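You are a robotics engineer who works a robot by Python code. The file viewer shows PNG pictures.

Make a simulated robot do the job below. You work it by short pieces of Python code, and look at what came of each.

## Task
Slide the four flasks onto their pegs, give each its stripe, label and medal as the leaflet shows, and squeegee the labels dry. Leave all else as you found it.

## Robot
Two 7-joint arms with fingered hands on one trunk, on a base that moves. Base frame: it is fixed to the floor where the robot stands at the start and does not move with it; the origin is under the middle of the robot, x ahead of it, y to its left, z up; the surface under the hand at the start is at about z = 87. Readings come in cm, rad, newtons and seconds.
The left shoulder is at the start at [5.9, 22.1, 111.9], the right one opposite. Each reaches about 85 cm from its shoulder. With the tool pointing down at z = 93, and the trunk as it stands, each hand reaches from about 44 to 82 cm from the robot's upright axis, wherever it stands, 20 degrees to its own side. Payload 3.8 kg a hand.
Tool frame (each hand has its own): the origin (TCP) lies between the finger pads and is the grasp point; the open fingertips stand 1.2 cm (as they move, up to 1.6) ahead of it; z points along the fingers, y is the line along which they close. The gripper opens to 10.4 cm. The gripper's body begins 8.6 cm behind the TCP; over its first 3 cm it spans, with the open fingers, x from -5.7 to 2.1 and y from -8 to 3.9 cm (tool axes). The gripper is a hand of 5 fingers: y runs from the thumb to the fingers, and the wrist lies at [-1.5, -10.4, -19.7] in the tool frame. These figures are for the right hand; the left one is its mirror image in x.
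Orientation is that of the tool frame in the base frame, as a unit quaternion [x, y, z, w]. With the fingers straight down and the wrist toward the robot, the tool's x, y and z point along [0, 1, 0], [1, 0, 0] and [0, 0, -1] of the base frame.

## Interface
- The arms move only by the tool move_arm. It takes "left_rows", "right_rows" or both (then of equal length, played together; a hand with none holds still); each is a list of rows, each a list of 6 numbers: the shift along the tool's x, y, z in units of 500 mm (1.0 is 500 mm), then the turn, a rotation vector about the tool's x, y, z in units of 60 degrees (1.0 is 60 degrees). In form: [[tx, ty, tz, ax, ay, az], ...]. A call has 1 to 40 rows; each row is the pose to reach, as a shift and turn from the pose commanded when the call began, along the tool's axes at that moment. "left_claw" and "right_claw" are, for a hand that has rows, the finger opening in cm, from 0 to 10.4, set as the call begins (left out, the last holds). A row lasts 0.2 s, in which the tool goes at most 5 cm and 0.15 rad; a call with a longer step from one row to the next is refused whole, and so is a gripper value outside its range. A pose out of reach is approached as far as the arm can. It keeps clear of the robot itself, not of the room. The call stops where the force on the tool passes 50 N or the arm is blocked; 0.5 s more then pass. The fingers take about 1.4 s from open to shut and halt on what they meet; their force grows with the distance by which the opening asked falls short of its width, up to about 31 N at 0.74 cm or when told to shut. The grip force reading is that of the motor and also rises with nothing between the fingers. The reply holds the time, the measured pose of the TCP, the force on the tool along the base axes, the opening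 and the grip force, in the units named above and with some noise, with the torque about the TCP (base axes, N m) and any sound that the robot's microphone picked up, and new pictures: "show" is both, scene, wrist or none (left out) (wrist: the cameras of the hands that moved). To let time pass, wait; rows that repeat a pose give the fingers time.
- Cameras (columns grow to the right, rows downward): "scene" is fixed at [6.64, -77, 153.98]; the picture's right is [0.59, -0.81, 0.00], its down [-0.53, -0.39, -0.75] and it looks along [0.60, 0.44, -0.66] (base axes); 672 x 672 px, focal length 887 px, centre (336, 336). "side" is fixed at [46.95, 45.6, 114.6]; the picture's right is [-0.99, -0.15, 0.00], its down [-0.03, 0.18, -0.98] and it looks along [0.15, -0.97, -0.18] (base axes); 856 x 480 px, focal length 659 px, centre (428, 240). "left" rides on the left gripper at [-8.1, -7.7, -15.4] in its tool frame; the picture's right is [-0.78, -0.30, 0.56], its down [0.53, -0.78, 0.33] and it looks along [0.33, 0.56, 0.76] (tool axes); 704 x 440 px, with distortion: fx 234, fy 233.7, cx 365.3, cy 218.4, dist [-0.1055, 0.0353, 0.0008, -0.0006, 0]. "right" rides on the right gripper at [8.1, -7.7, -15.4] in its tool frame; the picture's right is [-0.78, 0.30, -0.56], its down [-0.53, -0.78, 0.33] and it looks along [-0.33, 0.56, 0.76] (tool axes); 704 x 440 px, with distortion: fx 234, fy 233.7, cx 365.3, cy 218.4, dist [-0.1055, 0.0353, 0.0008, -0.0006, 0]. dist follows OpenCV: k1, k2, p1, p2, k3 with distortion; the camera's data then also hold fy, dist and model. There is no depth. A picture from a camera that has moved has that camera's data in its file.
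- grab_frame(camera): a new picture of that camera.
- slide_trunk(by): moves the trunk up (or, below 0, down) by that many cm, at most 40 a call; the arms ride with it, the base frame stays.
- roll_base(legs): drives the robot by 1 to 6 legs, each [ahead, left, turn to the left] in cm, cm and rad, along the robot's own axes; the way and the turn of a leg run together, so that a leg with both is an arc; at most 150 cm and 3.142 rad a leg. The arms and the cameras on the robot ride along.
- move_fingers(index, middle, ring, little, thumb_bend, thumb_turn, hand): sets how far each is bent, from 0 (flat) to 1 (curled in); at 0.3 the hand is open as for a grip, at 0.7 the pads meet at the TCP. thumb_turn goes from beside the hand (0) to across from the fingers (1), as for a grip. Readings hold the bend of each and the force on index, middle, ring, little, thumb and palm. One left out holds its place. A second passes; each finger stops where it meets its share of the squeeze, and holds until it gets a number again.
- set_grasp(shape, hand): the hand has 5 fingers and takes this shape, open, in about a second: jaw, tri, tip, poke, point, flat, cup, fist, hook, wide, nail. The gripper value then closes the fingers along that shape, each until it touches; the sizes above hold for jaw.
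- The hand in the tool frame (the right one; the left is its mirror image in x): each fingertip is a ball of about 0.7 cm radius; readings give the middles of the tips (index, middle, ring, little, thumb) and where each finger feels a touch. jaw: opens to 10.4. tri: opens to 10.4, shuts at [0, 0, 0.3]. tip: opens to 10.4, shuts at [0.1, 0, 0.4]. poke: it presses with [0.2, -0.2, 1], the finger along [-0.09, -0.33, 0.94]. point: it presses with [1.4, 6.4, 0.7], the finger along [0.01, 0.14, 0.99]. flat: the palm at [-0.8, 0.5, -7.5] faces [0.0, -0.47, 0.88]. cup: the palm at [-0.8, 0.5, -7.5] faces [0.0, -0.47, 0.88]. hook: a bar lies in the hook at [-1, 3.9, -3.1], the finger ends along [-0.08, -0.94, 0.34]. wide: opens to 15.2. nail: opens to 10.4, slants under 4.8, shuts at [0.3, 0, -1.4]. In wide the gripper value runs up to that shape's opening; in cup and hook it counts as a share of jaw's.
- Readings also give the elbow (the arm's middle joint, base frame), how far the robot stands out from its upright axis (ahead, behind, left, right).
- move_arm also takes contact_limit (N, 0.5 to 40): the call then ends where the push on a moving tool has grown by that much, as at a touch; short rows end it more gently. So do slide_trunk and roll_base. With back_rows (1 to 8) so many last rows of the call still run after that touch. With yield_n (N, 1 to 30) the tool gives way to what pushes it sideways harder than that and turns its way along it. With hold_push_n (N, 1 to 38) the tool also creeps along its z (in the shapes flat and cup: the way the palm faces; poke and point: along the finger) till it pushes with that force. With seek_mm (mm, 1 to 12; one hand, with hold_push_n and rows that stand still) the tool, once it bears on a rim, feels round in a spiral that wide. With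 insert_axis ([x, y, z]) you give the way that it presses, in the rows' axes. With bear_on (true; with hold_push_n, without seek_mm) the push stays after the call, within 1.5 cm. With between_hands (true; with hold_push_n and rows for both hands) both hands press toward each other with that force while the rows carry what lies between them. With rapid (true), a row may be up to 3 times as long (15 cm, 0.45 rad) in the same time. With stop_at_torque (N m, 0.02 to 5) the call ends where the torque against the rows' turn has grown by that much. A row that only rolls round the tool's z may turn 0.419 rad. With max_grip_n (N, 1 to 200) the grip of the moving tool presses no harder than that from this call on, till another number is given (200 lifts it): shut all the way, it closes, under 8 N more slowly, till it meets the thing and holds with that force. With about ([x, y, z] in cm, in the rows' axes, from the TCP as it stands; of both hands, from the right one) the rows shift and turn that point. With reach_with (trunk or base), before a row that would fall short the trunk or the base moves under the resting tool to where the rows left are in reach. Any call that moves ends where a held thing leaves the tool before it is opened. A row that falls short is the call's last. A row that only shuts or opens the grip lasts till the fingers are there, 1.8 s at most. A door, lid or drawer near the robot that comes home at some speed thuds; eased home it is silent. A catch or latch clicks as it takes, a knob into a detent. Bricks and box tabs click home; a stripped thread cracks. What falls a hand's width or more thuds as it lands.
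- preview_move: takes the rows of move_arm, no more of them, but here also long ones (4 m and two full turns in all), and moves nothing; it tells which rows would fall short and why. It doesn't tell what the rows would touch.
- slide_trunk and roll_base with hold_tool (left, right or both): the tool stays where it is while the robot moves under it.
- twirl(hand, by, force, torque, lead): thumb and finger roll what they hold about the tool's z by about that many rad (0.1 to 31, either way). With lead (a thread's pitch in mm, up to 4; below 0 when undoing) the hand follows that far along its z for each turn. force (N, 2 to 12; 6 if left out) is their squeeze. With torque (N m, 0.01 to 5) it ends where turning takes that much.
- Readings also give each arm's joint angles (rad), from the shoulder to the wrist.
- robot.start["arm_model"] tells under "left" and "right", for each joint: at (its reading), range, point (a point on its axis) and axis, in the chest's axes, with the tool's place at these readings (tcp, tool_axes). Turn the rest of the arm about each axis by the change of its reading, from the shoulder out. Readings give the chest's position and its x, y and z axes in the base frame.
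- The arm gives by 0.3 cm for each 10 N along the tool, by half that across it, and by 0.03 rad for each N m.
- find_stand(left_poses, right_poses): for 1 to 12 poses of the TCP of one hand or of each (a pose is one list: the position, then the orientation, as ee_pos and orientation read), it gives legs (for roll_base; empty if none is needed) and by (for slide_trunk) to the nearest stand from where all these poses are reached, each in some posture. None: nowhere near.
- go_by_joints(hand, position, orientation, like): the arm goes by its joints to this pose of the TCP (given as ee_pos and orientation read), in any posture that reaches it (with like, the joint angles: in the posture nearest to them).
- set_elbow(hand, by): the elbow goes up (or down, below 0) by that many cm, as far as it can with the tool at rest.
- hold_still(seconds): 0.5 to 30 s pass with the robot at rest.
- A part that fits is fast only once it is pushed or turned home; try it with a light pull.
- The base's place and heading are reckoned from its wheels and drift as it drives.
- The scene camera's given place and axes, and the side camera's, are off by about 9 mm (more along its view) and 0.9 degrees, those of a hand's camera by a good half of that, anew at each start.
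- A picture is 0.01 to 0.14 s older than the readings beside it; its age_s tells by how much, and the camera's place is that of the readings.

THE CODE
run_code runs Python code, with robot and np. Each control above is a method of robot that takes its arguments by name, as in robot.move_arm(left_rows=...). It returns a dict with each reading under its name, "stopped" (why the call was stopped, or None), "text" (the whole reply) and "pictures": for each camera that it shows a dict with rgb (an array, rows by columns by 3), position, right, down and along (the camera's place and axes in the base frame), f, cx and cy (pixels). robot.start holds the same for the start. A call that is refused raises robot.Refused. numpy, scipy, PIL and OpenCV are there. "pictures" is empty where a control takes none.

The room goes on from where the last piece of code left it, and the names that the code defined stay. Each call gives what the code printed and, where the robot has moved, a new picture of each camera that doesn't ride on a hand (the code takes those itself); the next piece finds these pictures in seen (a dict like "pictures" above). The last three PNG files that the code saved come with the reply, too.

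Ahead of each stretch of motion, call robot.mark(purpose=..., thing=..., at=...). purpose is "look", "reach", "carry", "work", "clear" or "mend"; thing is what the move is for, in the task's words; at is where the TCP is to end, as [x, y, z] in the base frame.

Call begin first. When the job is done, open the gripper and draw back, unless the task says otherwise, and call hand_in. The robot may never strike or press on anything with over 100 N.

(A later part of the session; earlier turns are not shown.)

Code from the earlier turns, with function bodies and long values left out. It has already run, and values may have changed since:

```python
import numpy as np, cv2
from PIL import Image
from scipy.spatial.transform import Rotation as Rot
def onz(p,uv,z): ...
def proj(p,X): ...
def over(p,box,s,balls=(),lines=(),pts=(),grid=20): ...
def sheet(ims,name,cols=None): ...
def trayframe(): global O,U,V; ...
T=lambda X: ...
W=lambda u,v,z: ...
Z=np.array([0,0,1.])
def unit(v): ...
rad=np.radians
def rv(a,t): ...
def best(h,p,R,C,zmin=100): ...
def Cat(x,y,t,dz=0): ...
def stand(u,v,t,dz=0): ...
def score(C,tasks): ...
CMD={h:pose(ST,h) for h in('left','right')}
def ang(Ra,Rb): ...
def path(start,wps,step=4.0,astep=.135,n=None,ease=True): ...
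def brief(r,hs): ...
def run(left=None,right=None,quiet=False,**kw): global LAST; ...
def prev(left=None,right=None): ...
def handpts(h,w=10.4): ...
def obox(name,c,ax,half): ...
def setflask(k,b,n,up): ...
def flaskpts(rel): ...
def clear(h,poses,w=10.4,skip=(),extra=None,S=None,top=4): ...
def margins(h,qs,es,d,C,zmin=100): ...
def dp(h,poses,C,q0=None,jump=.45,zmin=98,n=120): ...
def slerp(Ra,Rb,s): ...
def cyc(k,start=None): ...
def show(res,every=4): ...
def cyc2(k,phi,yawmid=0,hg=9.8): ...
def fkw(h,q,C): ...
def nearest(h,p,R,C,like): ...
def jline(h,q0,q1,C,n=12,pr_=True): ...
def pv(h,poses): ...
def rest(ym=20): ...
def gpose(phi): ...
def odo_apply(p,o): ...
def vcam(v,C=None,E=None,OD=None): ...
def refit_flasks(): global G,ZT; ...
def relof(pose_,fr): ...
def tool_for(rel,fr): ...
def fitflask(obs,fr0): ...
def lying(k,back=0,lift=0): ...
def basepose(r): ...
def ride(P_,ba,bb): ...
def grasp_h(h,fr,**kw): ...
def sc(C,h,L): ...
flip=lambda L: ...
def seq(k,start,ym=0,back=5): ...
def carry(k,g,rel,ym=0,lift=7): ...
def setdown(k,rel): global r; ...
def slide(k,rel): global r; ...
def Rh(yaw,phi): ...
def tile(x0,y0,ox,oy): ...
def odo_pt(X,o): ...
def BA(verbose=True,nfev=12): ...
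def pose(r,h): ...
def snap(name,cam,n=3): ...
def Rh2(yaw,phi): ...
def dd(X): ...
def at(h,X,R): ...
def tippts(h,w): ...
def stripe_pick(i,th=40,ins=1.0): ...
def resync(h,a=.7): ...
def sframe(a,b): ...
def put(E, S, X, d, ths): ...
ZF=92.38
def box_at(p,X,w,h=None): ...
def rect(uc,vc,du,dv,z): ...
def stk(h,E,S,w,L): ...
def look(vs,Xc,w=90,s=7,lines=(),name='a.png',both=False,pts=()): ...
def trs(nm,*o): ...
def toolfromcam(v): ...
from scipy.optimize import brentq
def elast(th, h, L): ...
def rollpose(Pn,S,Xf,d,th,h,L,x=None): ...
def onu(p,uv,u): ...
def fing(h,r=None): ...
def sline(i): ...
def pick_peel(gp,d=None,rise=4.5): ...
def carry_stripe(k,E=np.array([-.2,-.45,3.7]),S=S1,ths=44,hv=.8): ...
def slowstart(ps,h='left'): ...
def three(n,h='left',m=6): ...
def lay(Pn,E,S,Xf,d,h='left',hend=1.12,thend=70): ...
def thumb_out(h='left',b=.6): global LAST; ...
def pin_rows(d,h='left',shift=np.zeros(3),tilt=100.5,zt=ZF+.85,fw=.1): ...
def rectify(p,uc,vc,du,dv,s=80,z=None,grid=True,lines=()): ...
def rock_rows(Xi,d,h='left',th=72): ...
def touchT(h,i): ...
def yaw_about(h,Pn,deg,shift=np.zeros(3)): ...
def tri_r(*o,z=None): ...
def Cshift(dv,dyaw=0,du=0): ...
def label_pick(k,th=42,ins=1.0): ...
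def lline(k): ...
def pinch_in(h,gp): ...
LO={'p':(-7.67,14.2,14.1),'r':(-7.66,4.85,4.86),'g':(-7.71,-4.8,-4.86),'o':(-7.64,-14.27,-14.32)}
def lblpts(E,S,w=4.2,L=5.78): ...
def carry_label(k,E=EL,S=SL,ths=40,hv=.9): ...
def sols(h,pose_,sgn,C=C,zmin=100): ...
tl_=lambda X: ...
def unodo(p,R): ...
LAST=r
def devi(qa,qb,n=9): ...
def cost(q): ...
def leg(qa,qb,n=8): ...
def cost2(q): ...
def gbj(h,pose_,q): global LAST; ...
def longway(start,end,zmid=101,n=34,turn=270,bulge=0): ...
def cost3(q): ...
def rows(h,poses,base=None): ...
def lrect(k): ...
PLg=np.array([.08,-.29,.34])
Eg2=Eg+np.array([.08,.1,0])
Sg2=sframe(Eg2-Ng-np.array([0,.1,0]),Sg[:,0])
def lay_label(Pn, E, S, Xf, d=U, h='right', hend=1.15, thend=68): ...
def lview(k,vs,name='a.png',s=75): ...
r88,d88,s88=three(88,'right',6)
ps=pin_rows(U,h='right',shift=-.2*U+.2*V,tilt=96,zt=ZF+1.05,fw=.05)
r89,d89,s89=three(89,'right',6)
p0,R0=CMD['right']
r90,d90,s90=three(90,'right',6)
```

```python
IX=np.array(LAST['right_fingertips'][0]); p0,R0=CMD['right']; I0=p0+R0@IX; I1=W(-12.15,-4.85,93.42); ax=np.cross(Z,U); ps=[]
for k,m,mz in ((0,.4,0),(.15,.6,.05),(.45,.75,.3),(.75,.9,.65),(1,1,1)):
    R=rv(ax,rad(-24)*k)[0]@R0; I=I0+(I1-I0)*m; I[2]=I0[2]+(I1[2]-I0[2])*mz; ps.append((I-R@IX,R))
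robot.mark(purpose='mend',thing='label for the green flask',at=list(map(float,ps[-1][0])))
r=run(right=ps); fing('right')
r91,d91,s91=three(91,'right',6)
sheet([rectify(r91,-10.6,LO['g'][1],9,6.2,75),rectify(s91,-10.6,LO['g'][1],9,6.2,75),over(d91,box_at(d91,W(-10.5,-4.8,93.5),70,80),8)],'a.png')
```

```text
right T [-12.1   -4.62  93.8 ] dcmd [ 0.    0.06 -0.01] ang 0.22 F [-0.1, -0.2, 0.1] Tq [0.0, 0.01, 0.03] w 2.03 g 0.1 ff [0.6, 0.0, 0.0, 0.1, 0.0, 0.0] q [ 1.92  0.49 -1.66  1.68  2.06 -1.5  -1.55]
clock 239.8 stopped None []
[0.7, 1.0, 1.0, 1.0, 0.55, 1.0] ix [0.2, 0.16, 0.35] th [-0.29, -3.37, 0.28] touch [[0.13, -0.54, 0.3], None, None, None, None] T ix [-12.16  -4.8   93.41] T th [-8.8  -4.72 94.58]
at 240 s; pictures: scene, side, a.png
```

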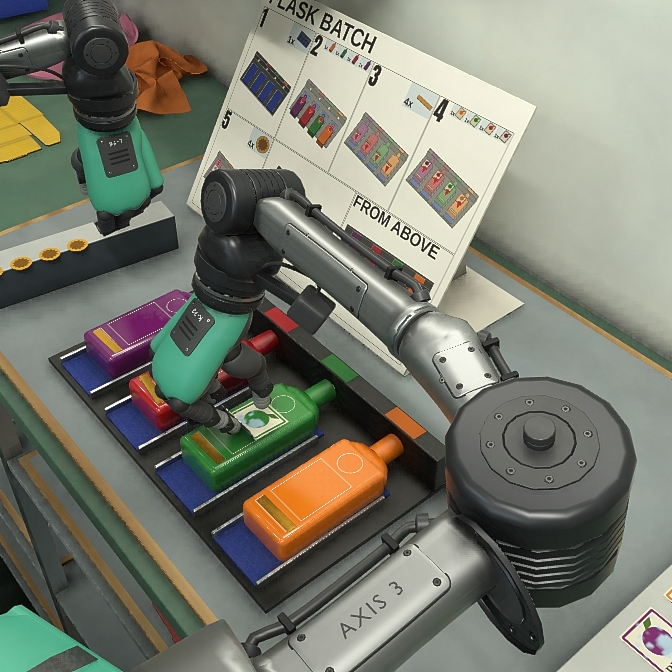

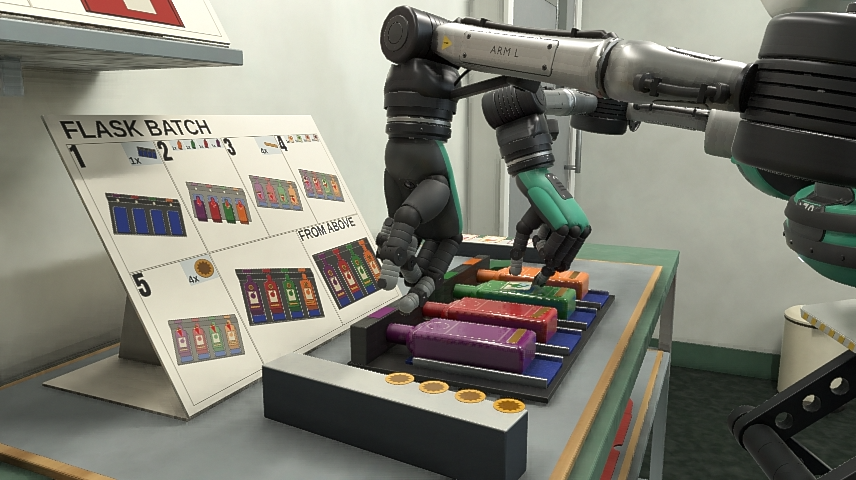

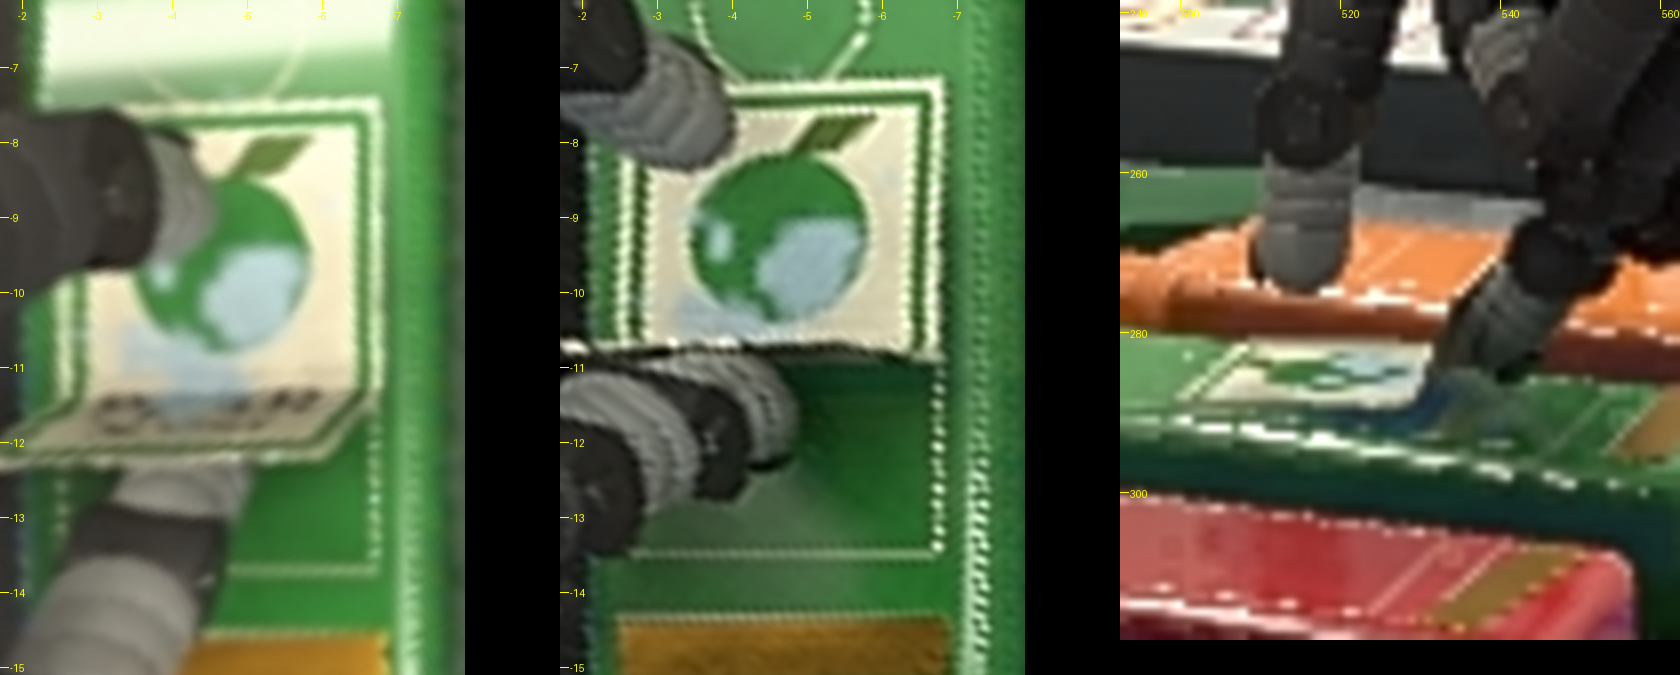

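```python
p0,R0=CMD['right']
r=run(right=[(p0,R0)],right_claw=0,max_grip_n=6); fing('right')
Pn=np.array([.08,-.35,.34]); X0=p0+R0@Pn; t0=np.degrees(np.arcsin(-(R0@Sg2[:,2])[2])); print(t0)
ps=[]
for dth,dz_,du_ in ((-5,.4,.03),(-11,.9,.15),(-17,1.5,.38),(-22,2.1,.72)):
    R=rv(ax,rad(dth))[0]@R0; ps.append((X0+Z*dz_+U*du_-R@Pn,R))
r=run(right=ps); fing('right')
r92,d92,s92=three(92,'right',6)
sheet([rectify(r92,-10.6,LO['g'][1],9,6.2,75),rectify(s92,-10.6,LO['g'][1],9,6.2,75),over(d92,box_at(d92,W(-10.5,-4.8,93.5),70,80),8)],'a.png')
```

```text
right T [-12.13  -4.64  93.78] dcmd [-0.04  0.05 -0.03] ang 0.26 F [0.1, -0.2, 0.2] Tq [-0.06, 0.02, 0.0] w 0.12 g 0.0 ff [0.7, 0.0, 0.0, 0.1, 0.0, 0.0] q [ 1.92  0.49 -1.66  1.68  2.06 -1.5  -1.55]
clock 240.6 stopped None []
[0.7, 0.93, 0.95, 0.96, 0.64, 1.0] ix [0.23, 0.16, 0.41] th [0.01, -1.77, 0.25] touch [[0.08, -0.37, 0.37], None, None, None, None] T ix [-12.19  -4.84  93.33] T th [-10.38  -4.85  94.08]
69.72375791910864
right T [-11.43  -4.66  95.79] dcmd [-0.01  0.01  0.06] ang 0.34 F [-0.1, 0.6, -0.5] Tq [0.02, 0.0, 0.02] w 0.0 g 5.4 ff [6.7, 0.0, 0.0, 0.1, 6.2, 0.0] q [ 2.05  0.48 -1.72  1.91  1.76 -1.41 -1.32]
clock 242.0 stopped None []
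[0.71, 0.98, 1.0, 1.0, 0.68, 1.0] ix [0.21, -0.16, 0.31] th [-0.01, -1.15, 0.36] touch [[0.18, -0.51, 0.31], None, None, None, [0.11, -0.52, 0.35]] T ix [-11.13  -4.89  95.64] T th [-10.32  -4.79  96.25]
at 242 s; pictures: scene, side, a.png
```

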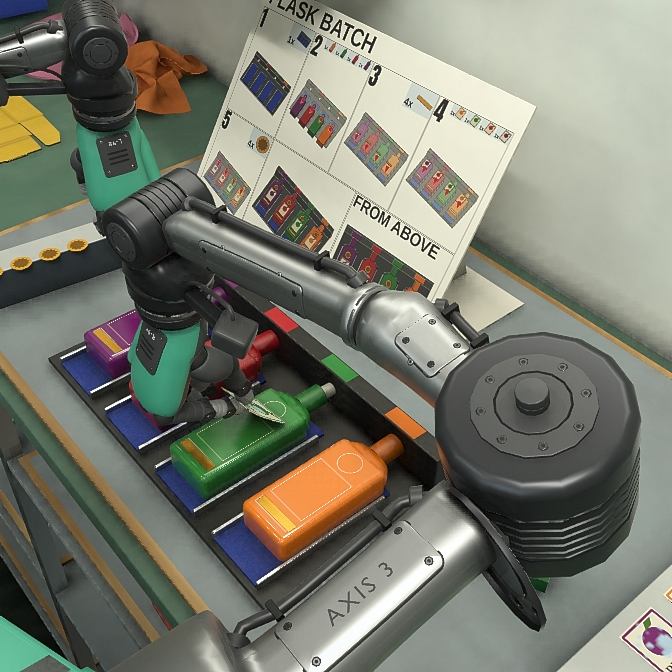

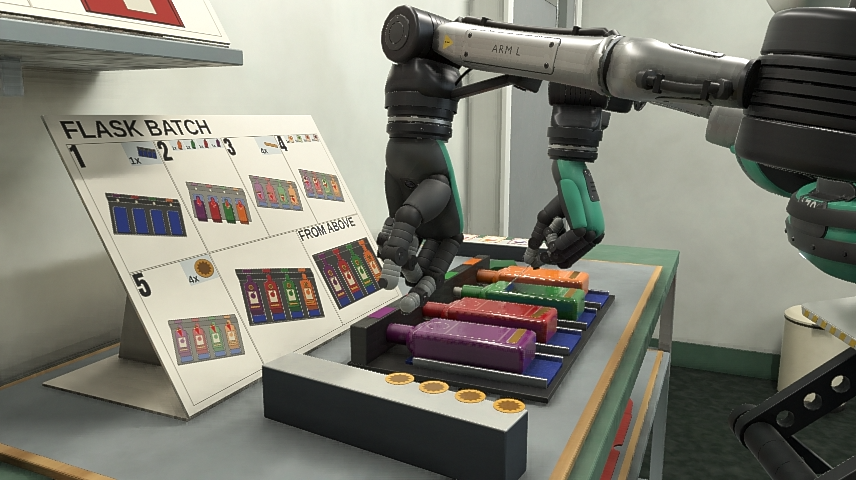

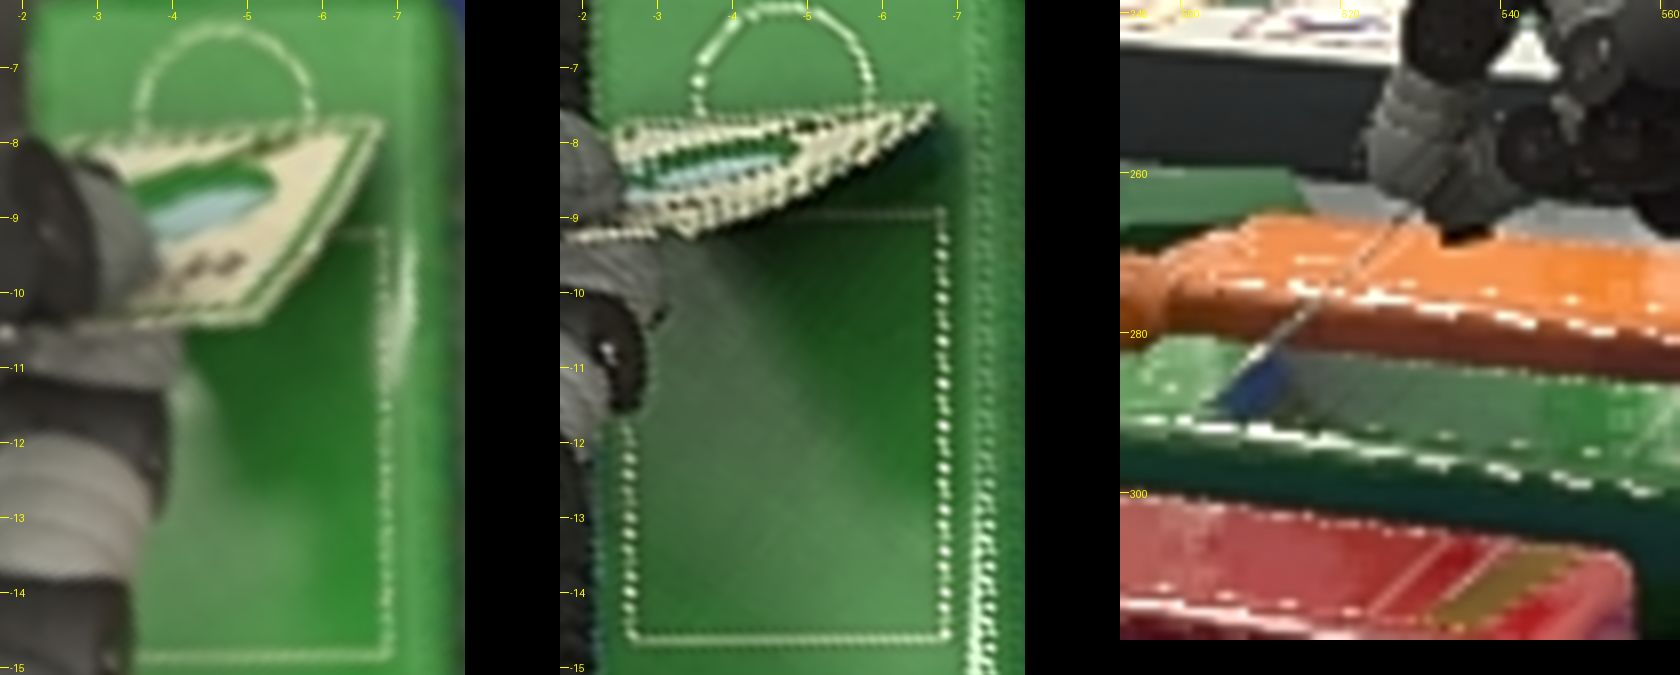

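```python
import inspect
r93,d93,s93=three(93,'right')
fing('right')
p,R=pose(LAST,'right'); print(T(p),T(CMD['right'][0]),Eg2,Sg2,PLg)
L_=[stk('right',Eg2,Sg2,4.2,5.78)]
fr_,fd,fs_=look([r93,d93,s93],W(-10,-4.7,93.5),w=130,s=4,lines=L_,both=True)
sheet([rectify(p,-9.6,-4.7,12,7.5,70) for p in (r93,d93,s93)],'b.png')
Image.fromarray(s93['rgb']).save('c.png')
```

```text
[0.71, 0.98, 1.0, 1.0, 0.68, 1.0] ix [0.21, -0.16, 0.31] th [-0.01, -1.15, 0.36] touch [[0.18, -0.51, 0.31], None, None, None, [0.11, -0.52, 0.35]] T ix [-11.13  -4.89  95.64] T th [-10.32  -4.79  96.25]
[-11.43  -4.66  95.79] [-11.42  -4.67  95.73] [-0.03 -0.48  5.14] [[ 0.99  0.11 -0.  ]
 [-0.11  0.99 -0.04]
 [-0.    0.04  1.  ]] [ 0.08 -0.29  0.34]
at 242 s; pictures: a.png, b.png, c.png
```

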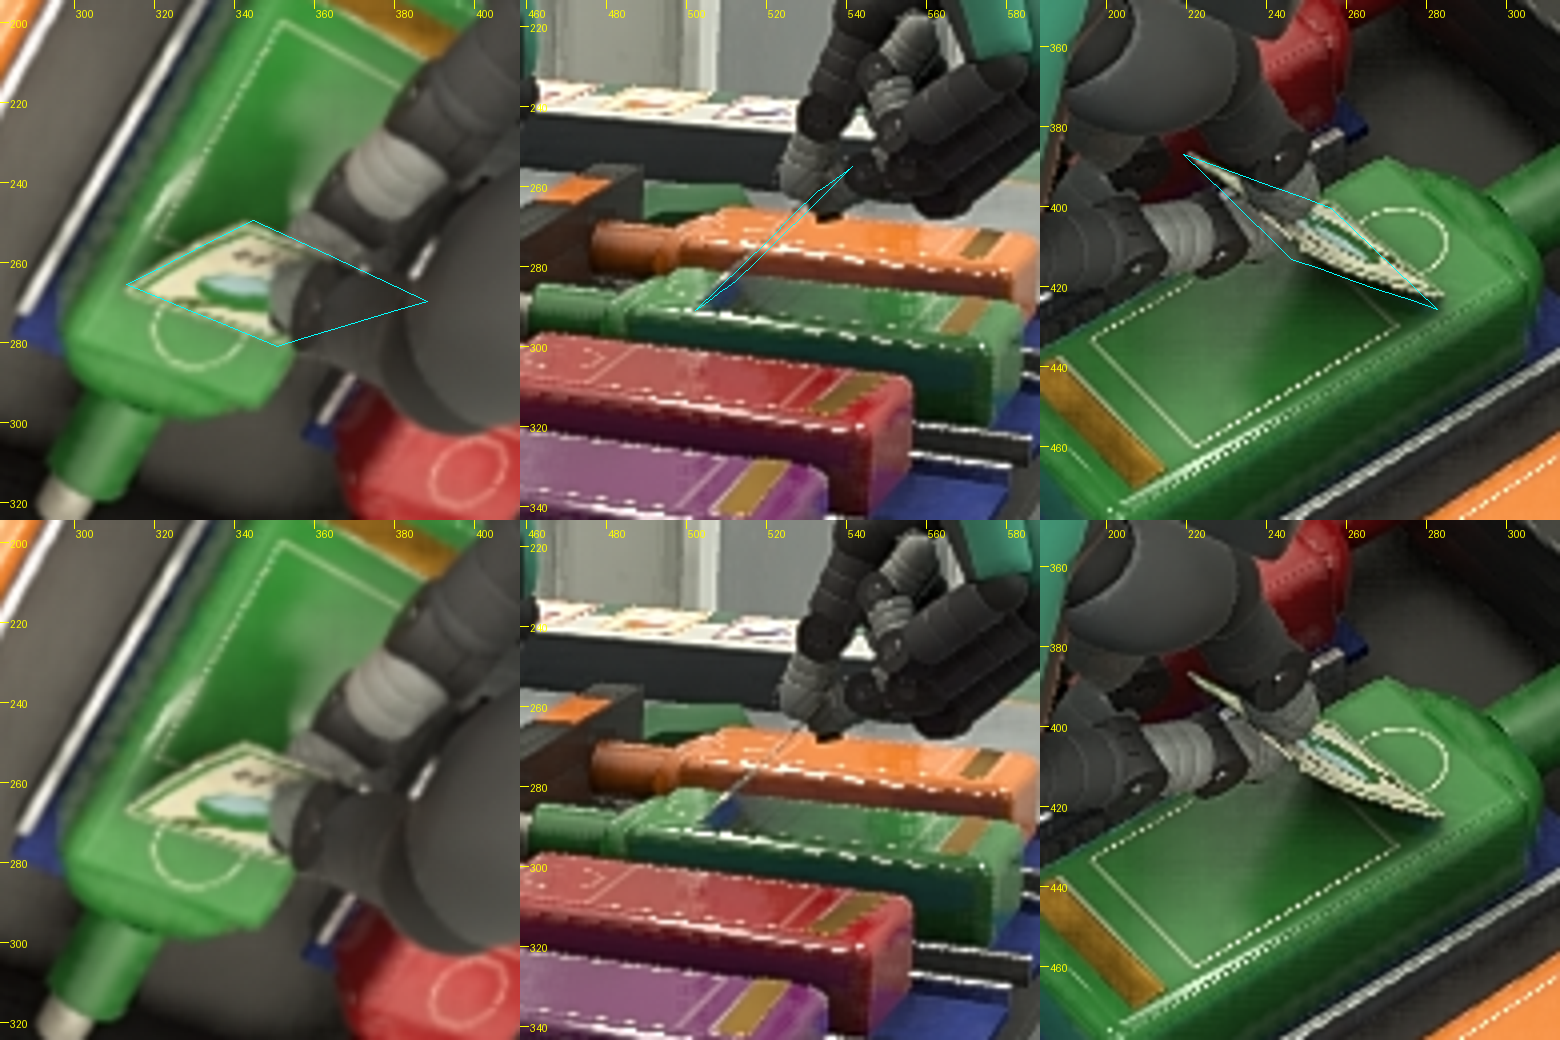

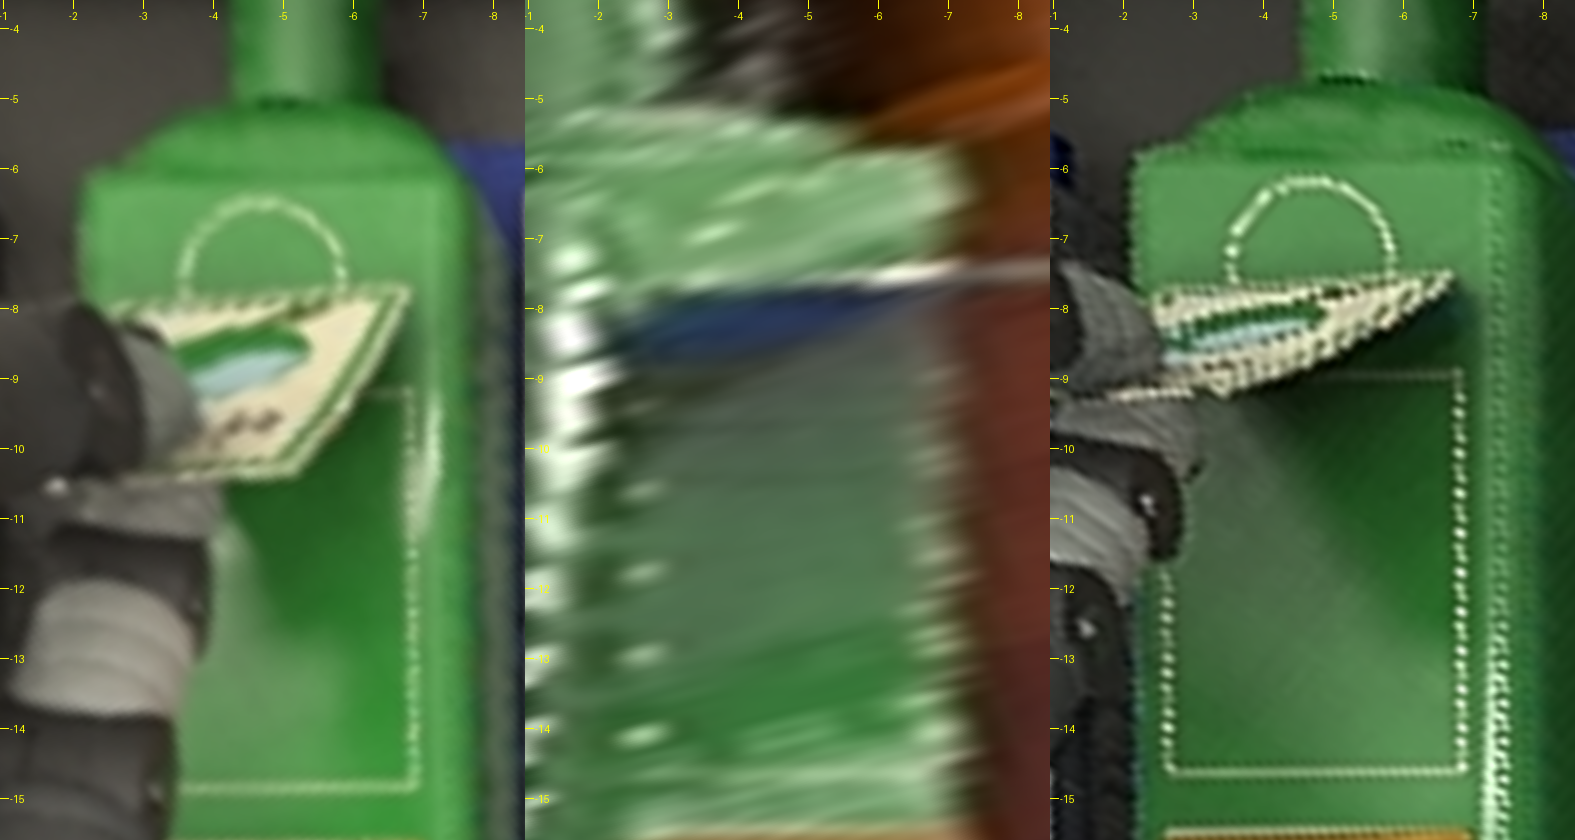

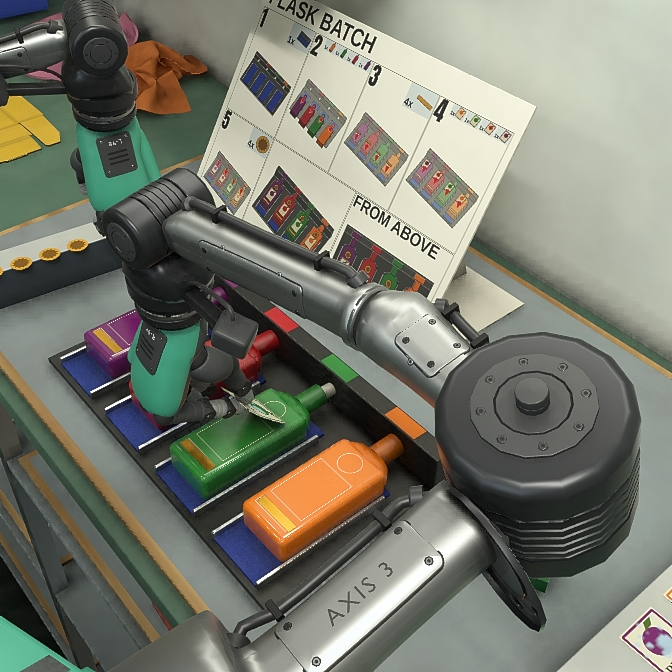

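```python
pL,RL=pose(LAST,'right')
fr_,fd,fs_=look([r93,d93,s93],W(-9.4,-4.7,94.3),w=84,s=7,lines=(),both=False)
```

```text
at 242 s; pictures: a.png
```

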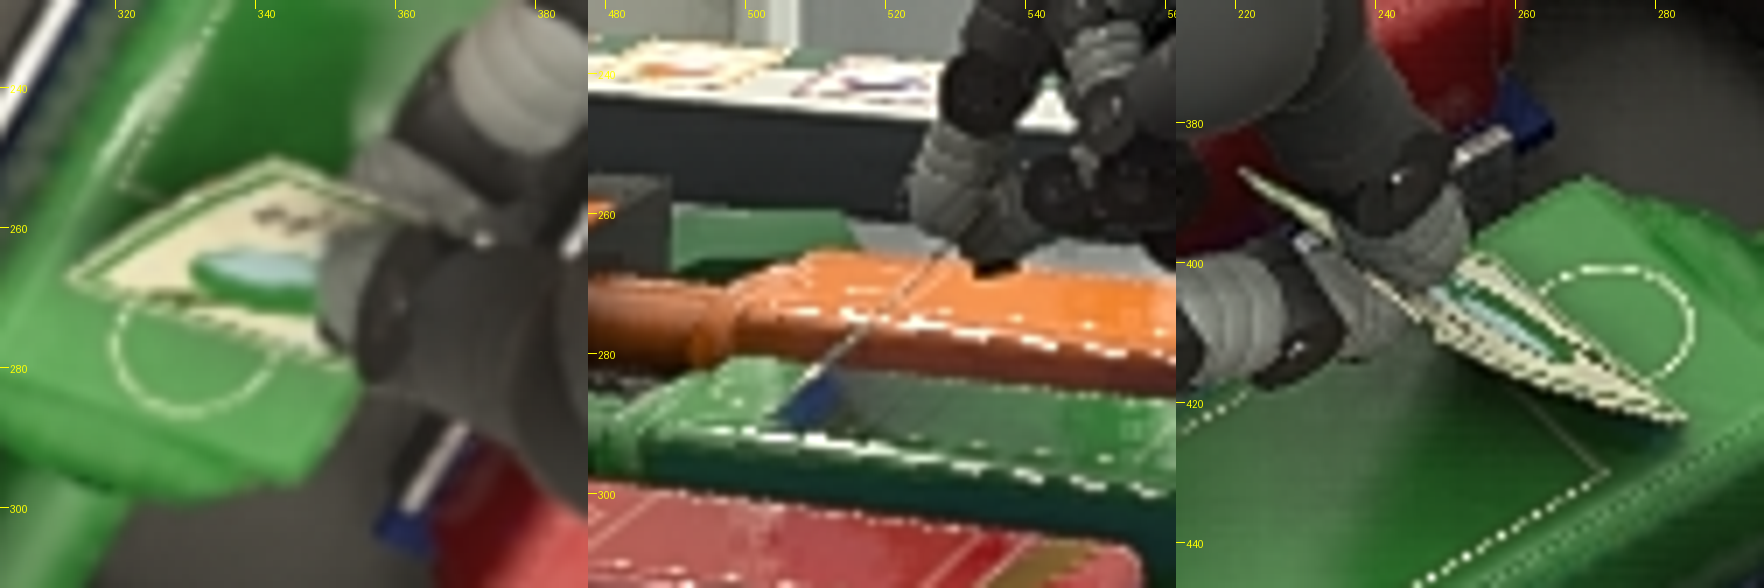

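```python
A=trs('farR',(r93,fr_(66,279)),(s93,fs_(1690,418)))
B=trs('nearR',(r93,fr_(273,156)),(s93,fs_(1425,325)))
print(np.linalg.norm(A-B))
for nm,p,uv in (('w',r93,fr_(66,279)),('s',s93,fs_(1690,418)),('s left',s93,fs_(1478,253)),('w outl',r93,fr_(118,186)),('s outl',s93,fs_(1609,472))):
    print(nm,T(onz(p,uv,ZF)).round(2),T(onz(p,uv,ZF+.2)).round(2))
print([T(x).round(2) for x in L_[0]])
```

```text
farR [-7.71 -6.89 92.63] [ 2.13 -1.09  4.8 ] [[-0.7, 0.9], [-1.0, 0.5]]
nearR [-11.99  -7.52  97.83] [ 2.73 -1.21 -1.93] [[0.3, -0.2], [0.3, -0.0]]
6.765593894359723
w [-7.71 -6.79 92.38] [-7.8  -6.86 92.58]
s [-7.47 -6.71 92.38] [-7.58 -6.86 92.58]
s left [-7.85 -2.43 92.38] [-7.96 -2.6  92.58]
w outl [-9.16 -6.82 92.38] [-9.23 -6.89 92.58]
s outl [-8.89 -6.8  92.38] [-8.99 -6.95 92.58]
[array([-7.76, -2.57, 92.17]), array([-7.78, -6.77, 92.15]), array([-11.66,  -6.78,  96.44]), array([-11.64,  -2.58,  96.45]), array([-7.76, -2.57, 92.17])]
at 242 s; pictures: none, as the robot has not moved
```

```python
from scipy.optimize import least_squares
def fitlbl(E0,S0,h,pts,edges,pin=None,w=4.2,L=5.78,wp=8):
    # pts: (pic,uv,(sb,sa)) ; edges: (pic,uv,(c0,c1)) ; corner code: sb=+-1 along b, sa=0 far /1 near
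    p,R=pose(LAST,h)
    def mk(x):
        S=S0@Rot.from_rotvec(x[3:6]).as_matrix(); return E0+x[:3],S
    def cor(E,S,c): return p+R@(E+S[:,0]*c[0]*w/2-S[:,2]*c[1]*L)
    def res(x):
        E,S=mk(x); o=[]
        for pic,uv,c in pts: o+=list(proj(pic,cor(E,S,c)).ravel()-np.array(uv).ravel())
        for pic,uv,(c0,c1) in edges:
            a=proj(pic,cor(E,S,c0)).ravel(); b=proj(pic,cor(E,S,c1)).ravel(); t=unit(b-a); q=np.array(uv).ravel()-a; o.append(t[0]*q[1]-t[1]*q[0])
        if pin is not None: o.append(wp*(pin-E)@S[:,1])
        o+=list(x[:3]*.3)+list(x[3:]*1)
        return np.array(o)
    s=least_squares(res,np.zeros(6)); E,S=mk(s.x); print('res',res(s.x).round(1))
    print('E',E.round(2),'b',S[:,0].round(3),'a',S[:,2].round(3)); print([T(cor(E,S,c)).round(2).tolist() for c in ((1,0),(-1,0),(-1,1),(1,1))])
    return E,S
FR,FL,NL,NR=(1,0),(-1,0),(-1,1),(1,1)
Pn=np.array([.15,-.52,.33])
Eg3,Sg3=fitlbl(Eg2,Sg2,'right',[(r93,fr_(66,279),FR),(r93,fr_(273,156),NR),(s93,fs_(1690,418),FR),(s93,fs_(1478,253),FL),(s93,fs_(1238,168),NL)],
  [(r93,fr_(335,366),(FR,FL)),(r93,fr_(430,213),(NR,NL)),(d93,fd(935,258),(FL,NL)),(d93,fd(800,385),(FL,NL))],pin=Pn)
look([r93,d93,s93],W(-9.4,-4.7,94.3),w=84,s=7,lines=[stk('right',Eg3,Sg3,4.2,5.78)])
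```

```text
res [-0.6  0.4 -0.5  0.1 -1.4  0.7  0.1  0.3 -1.5  0.5 -0.9 -0.7  0.3  0.   0.1  0.  -0.1 -0.2  0.  -0.  -0. ]
E [ 0.1  -0.73  4.63] b [ 0.99 -0.16  0.04] a [-0.04 -0.04  1.  ]
[[-7.79, -6.93, 92.69], [-8.04, -2.74, 92.7], [-11.94, -2.98, 96.95], [-11.69, -7.17, 96.94]]
at 242 s; pictures: a.png
```

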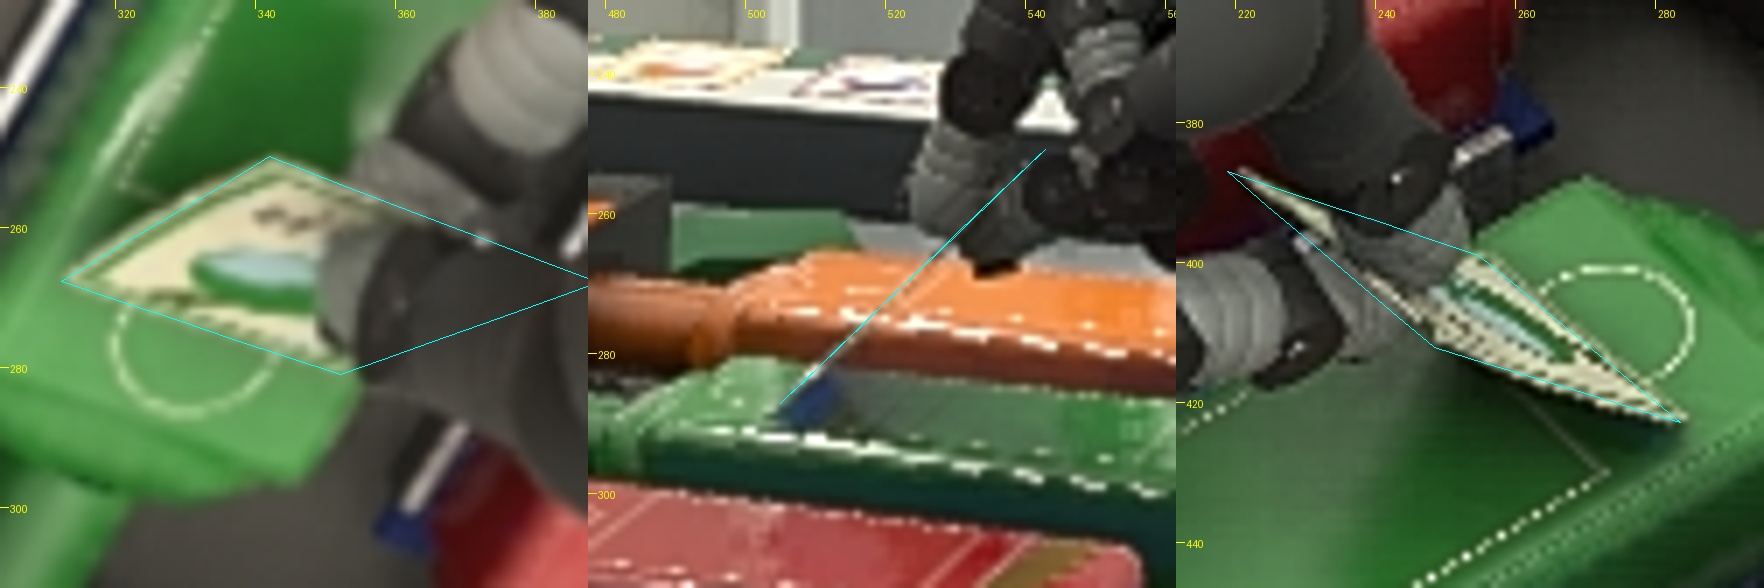

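```python
dG=unit(U*5.7+V*.05); XfG=W(-8.95,-4.72,ZF+.03)
t0=put(Eg3,Sg3,XfG+.25*Z,dG,47.5)
ly=lay_label(Pn,Eg3,Sg3,XfG,dG,'right',1.2,70)
p0,R0=CMD['right']
ps=[((p0+t0[0])/2+.15*Z,slerp(R0,t0[1],.5)),t0,ly[0],ly[1]]
print([T(x[0]).round(2).tolist() for x in ps+ly[2:]]); print(pv('right',ps+ly[2:]))
robot.mark(purpose='mend',thing='pear label on the green flask',at=ly[-1][0].tolist())
r=run(right=ps); fing('right')
r94,d94,s94=three(94,'right')
sheet([rectify(p,-10.6,-4.7,10,7,80) for p in (r94,s94)],'b.png')
fr_,fd,fs_=look([r94,d94,s94],W(-10.4,-4.7,93.8),w=84,s=7)
```

```text
[[-11.93, -4.52, 95.9], [-12.45, -4.36, 95.76], [-12.46, -4.36, 95.6], [-12.8, -4.36, 95.16], [-13.12, -4.37, 94.7], [-13.29, -4.37, 94.29], [-13.34, -4.37, 94.0], [-13.36, -4.37, 93.84], [-13.37, -4.37, 93.77]]
every row is in reach
right T [-12.87  -4.42  95.1 ] dcmd [-0.08 -0.04 -0.06] ang 0.1 F [0.0, -0.2, -0.2] Tq [-0.04, 0.03, -0.01] w 0.0 g 6.2 ff [6.8, 0.0, 0.0, 0.0, 6.2, 0.0] q [ 2.05  0.46 -1.72  1.93  1.77 -1.41 -1.24]
clock 243.2 stopped None []
[0.71, 1.0, 1.0, 1.0, 0.68, 1.0] ix [0.21, -0.16, 0.31] th [-0.01, -1.15, 0.36] touch [[0.15, -0.59, 0.26], None, None, None, [0.15, -0.54, 0.21]] T ix [-12.58  -4.66  94.94] T th [-11.76  -4.6   95.54]
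at 243 s; pictures: scene, side, b.png, a.png
```

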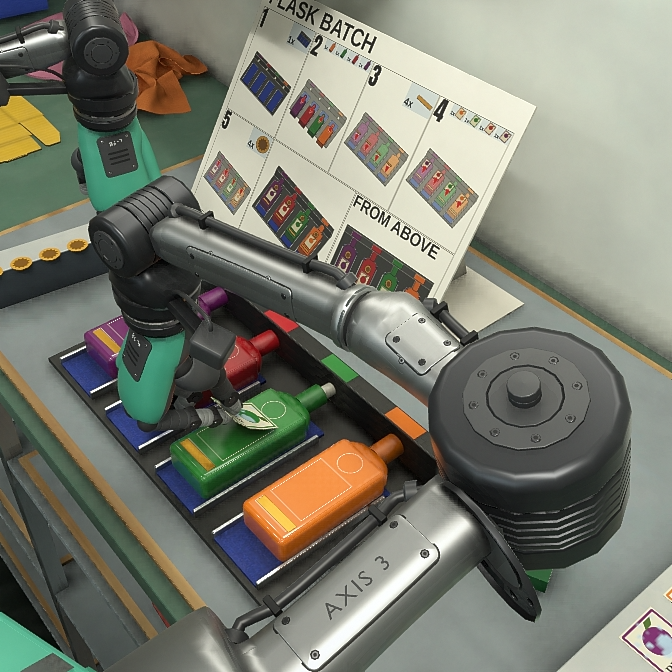

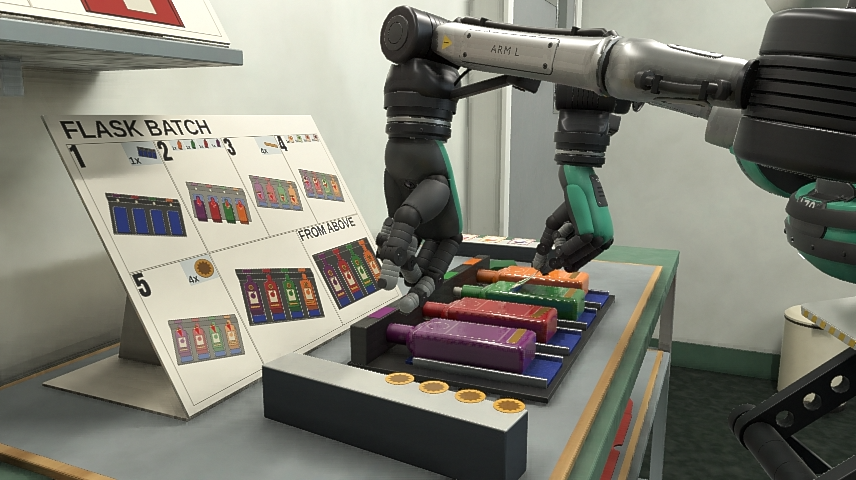

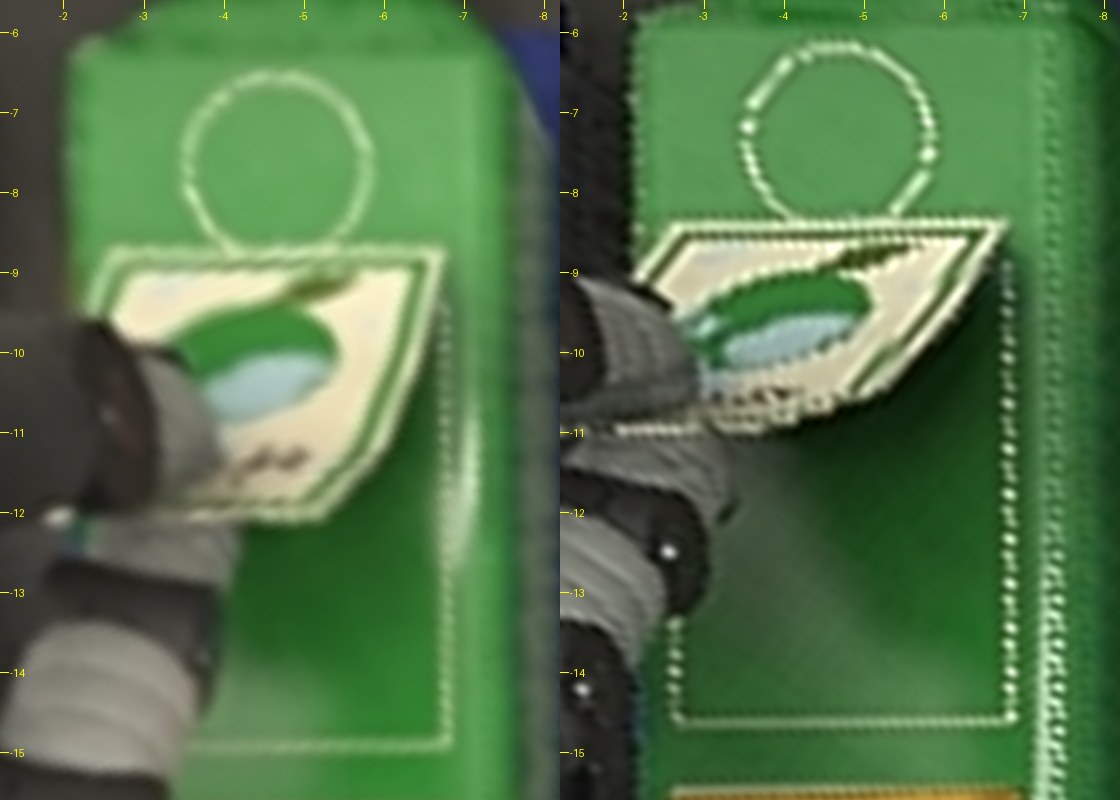

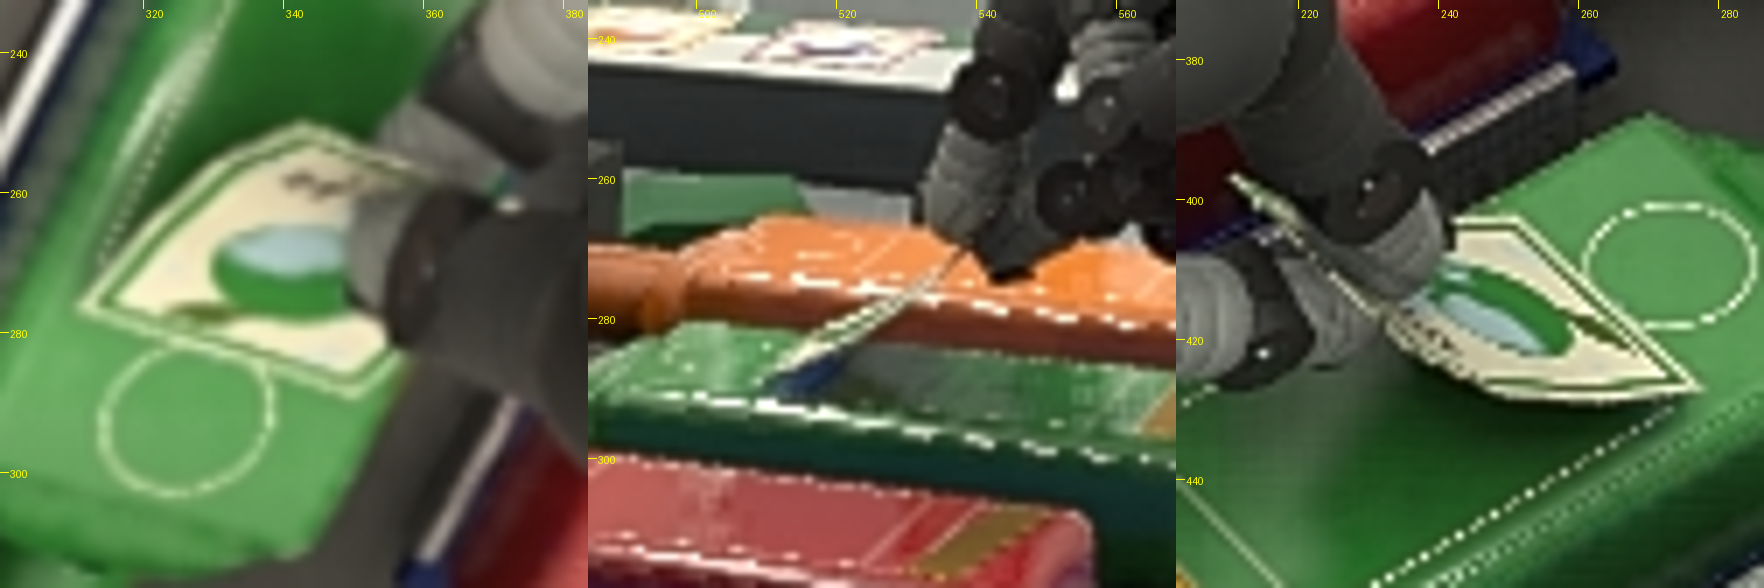

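```python
SEG=5.78/3
def xr(th,h,l0=.93,seg=SEG):
    th=rad(th); hh=h-l0*np.sin(th)
    if hh>=2*seg*np.sin(th): return (l0+2*seg)*np.cos(th)
    def cfg(b):
        # hinge moments follow the lever arms
        p1=th-3*b; p2=th-2*b; return p1,p2
    if hh>=seg*np.sin(th/3):
        b=brentq(lambda b:seg*(np.sin(cfg(b)[0])+np.sin(cfg(b)[1]))-hh,0,th/3); p1,p2=cfg(b)
    else: p1=0; p2=np.arcsin(max(hh,0)/seg)
    return l0*np.cos(th)+seg*(np.cos(p1)+np.cos(p2))
def lay3(Pc,S,Xf,d,seq,l0=.93): return [rollpose(Pc,S,Xf,d,th,h,0,x=xr(th,h,l0)) for th,h in seq]
Pc=Eg3-Sg3[:,2]*((Eg3-Pn)@Sg3[:,2]); p,R=pose(LAST,'right'); Xp=T(p+R@Pc); th_=np.degrees(np.arcsin(-(R@Sg3[:,2])[2])); print(Pc,Xp,th_,'pred far',Xp[0]+xr(th_,Xp[2]-ZF-.03))
seq=[(49,2.72),(52,2.3),(56,1.95)]
XfG=W(-8.9,-4.7,ZF+.03)
ps=lay3(Pc,Sg3,XfG,dG,seq); print([T(x[0]).round(2).tolist() for x in ps])
r=run(right=ps); fing('right')
r95,d95,s95=three(95,'right')
sheet([rectify(p,-10.6,-4.7,10,7,80) for p in (r95,s95)],'b.png')
fr_,fd,fs_=look([r95,d95,s95],W(-10.4,-4.7,93.8),w=84,s=7)
```

```text
[ 0.29 -0.55  0.33] [-12.27  -4.8   95.16] 48.4528278595154 pred far -8.404221705226757
[[-13.38, -4.35, 95.07], [-13.57, -4.35, 94.68], [-13.65, -4.35, 94.37]]
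right T [-13.48  -4.29  94.4 ] dcmd [0.18 0.02 0.03] ang 0.38 F [0.8, 0.7, 0.0] Tq [-0.02, 0.0, 0.02] w 0.0 g 5.8 ff [6.8, 0.1, 0.1, 0.0, 6.2, 0.1] q [ 1.99  0.47 -1.69  1.86  1.87 -1.42 -1.31]
clock 244.2 stopped None []
[0.71, 1.0, 1.0, 1.0, 0.68, 1.0] ix [0.21, -0.16, 0.31] th [-0.01, -1.15, 0.36] touch [[0.21, -0.52, 0.25], None, None, None, [0.07, -0.49, 0.24]] T ix [-13.22  -4.53  94.2 ] T th [-12.32  -4.47  94.68]
at 244 s; pictures: scene, side, b.png, a.png
```

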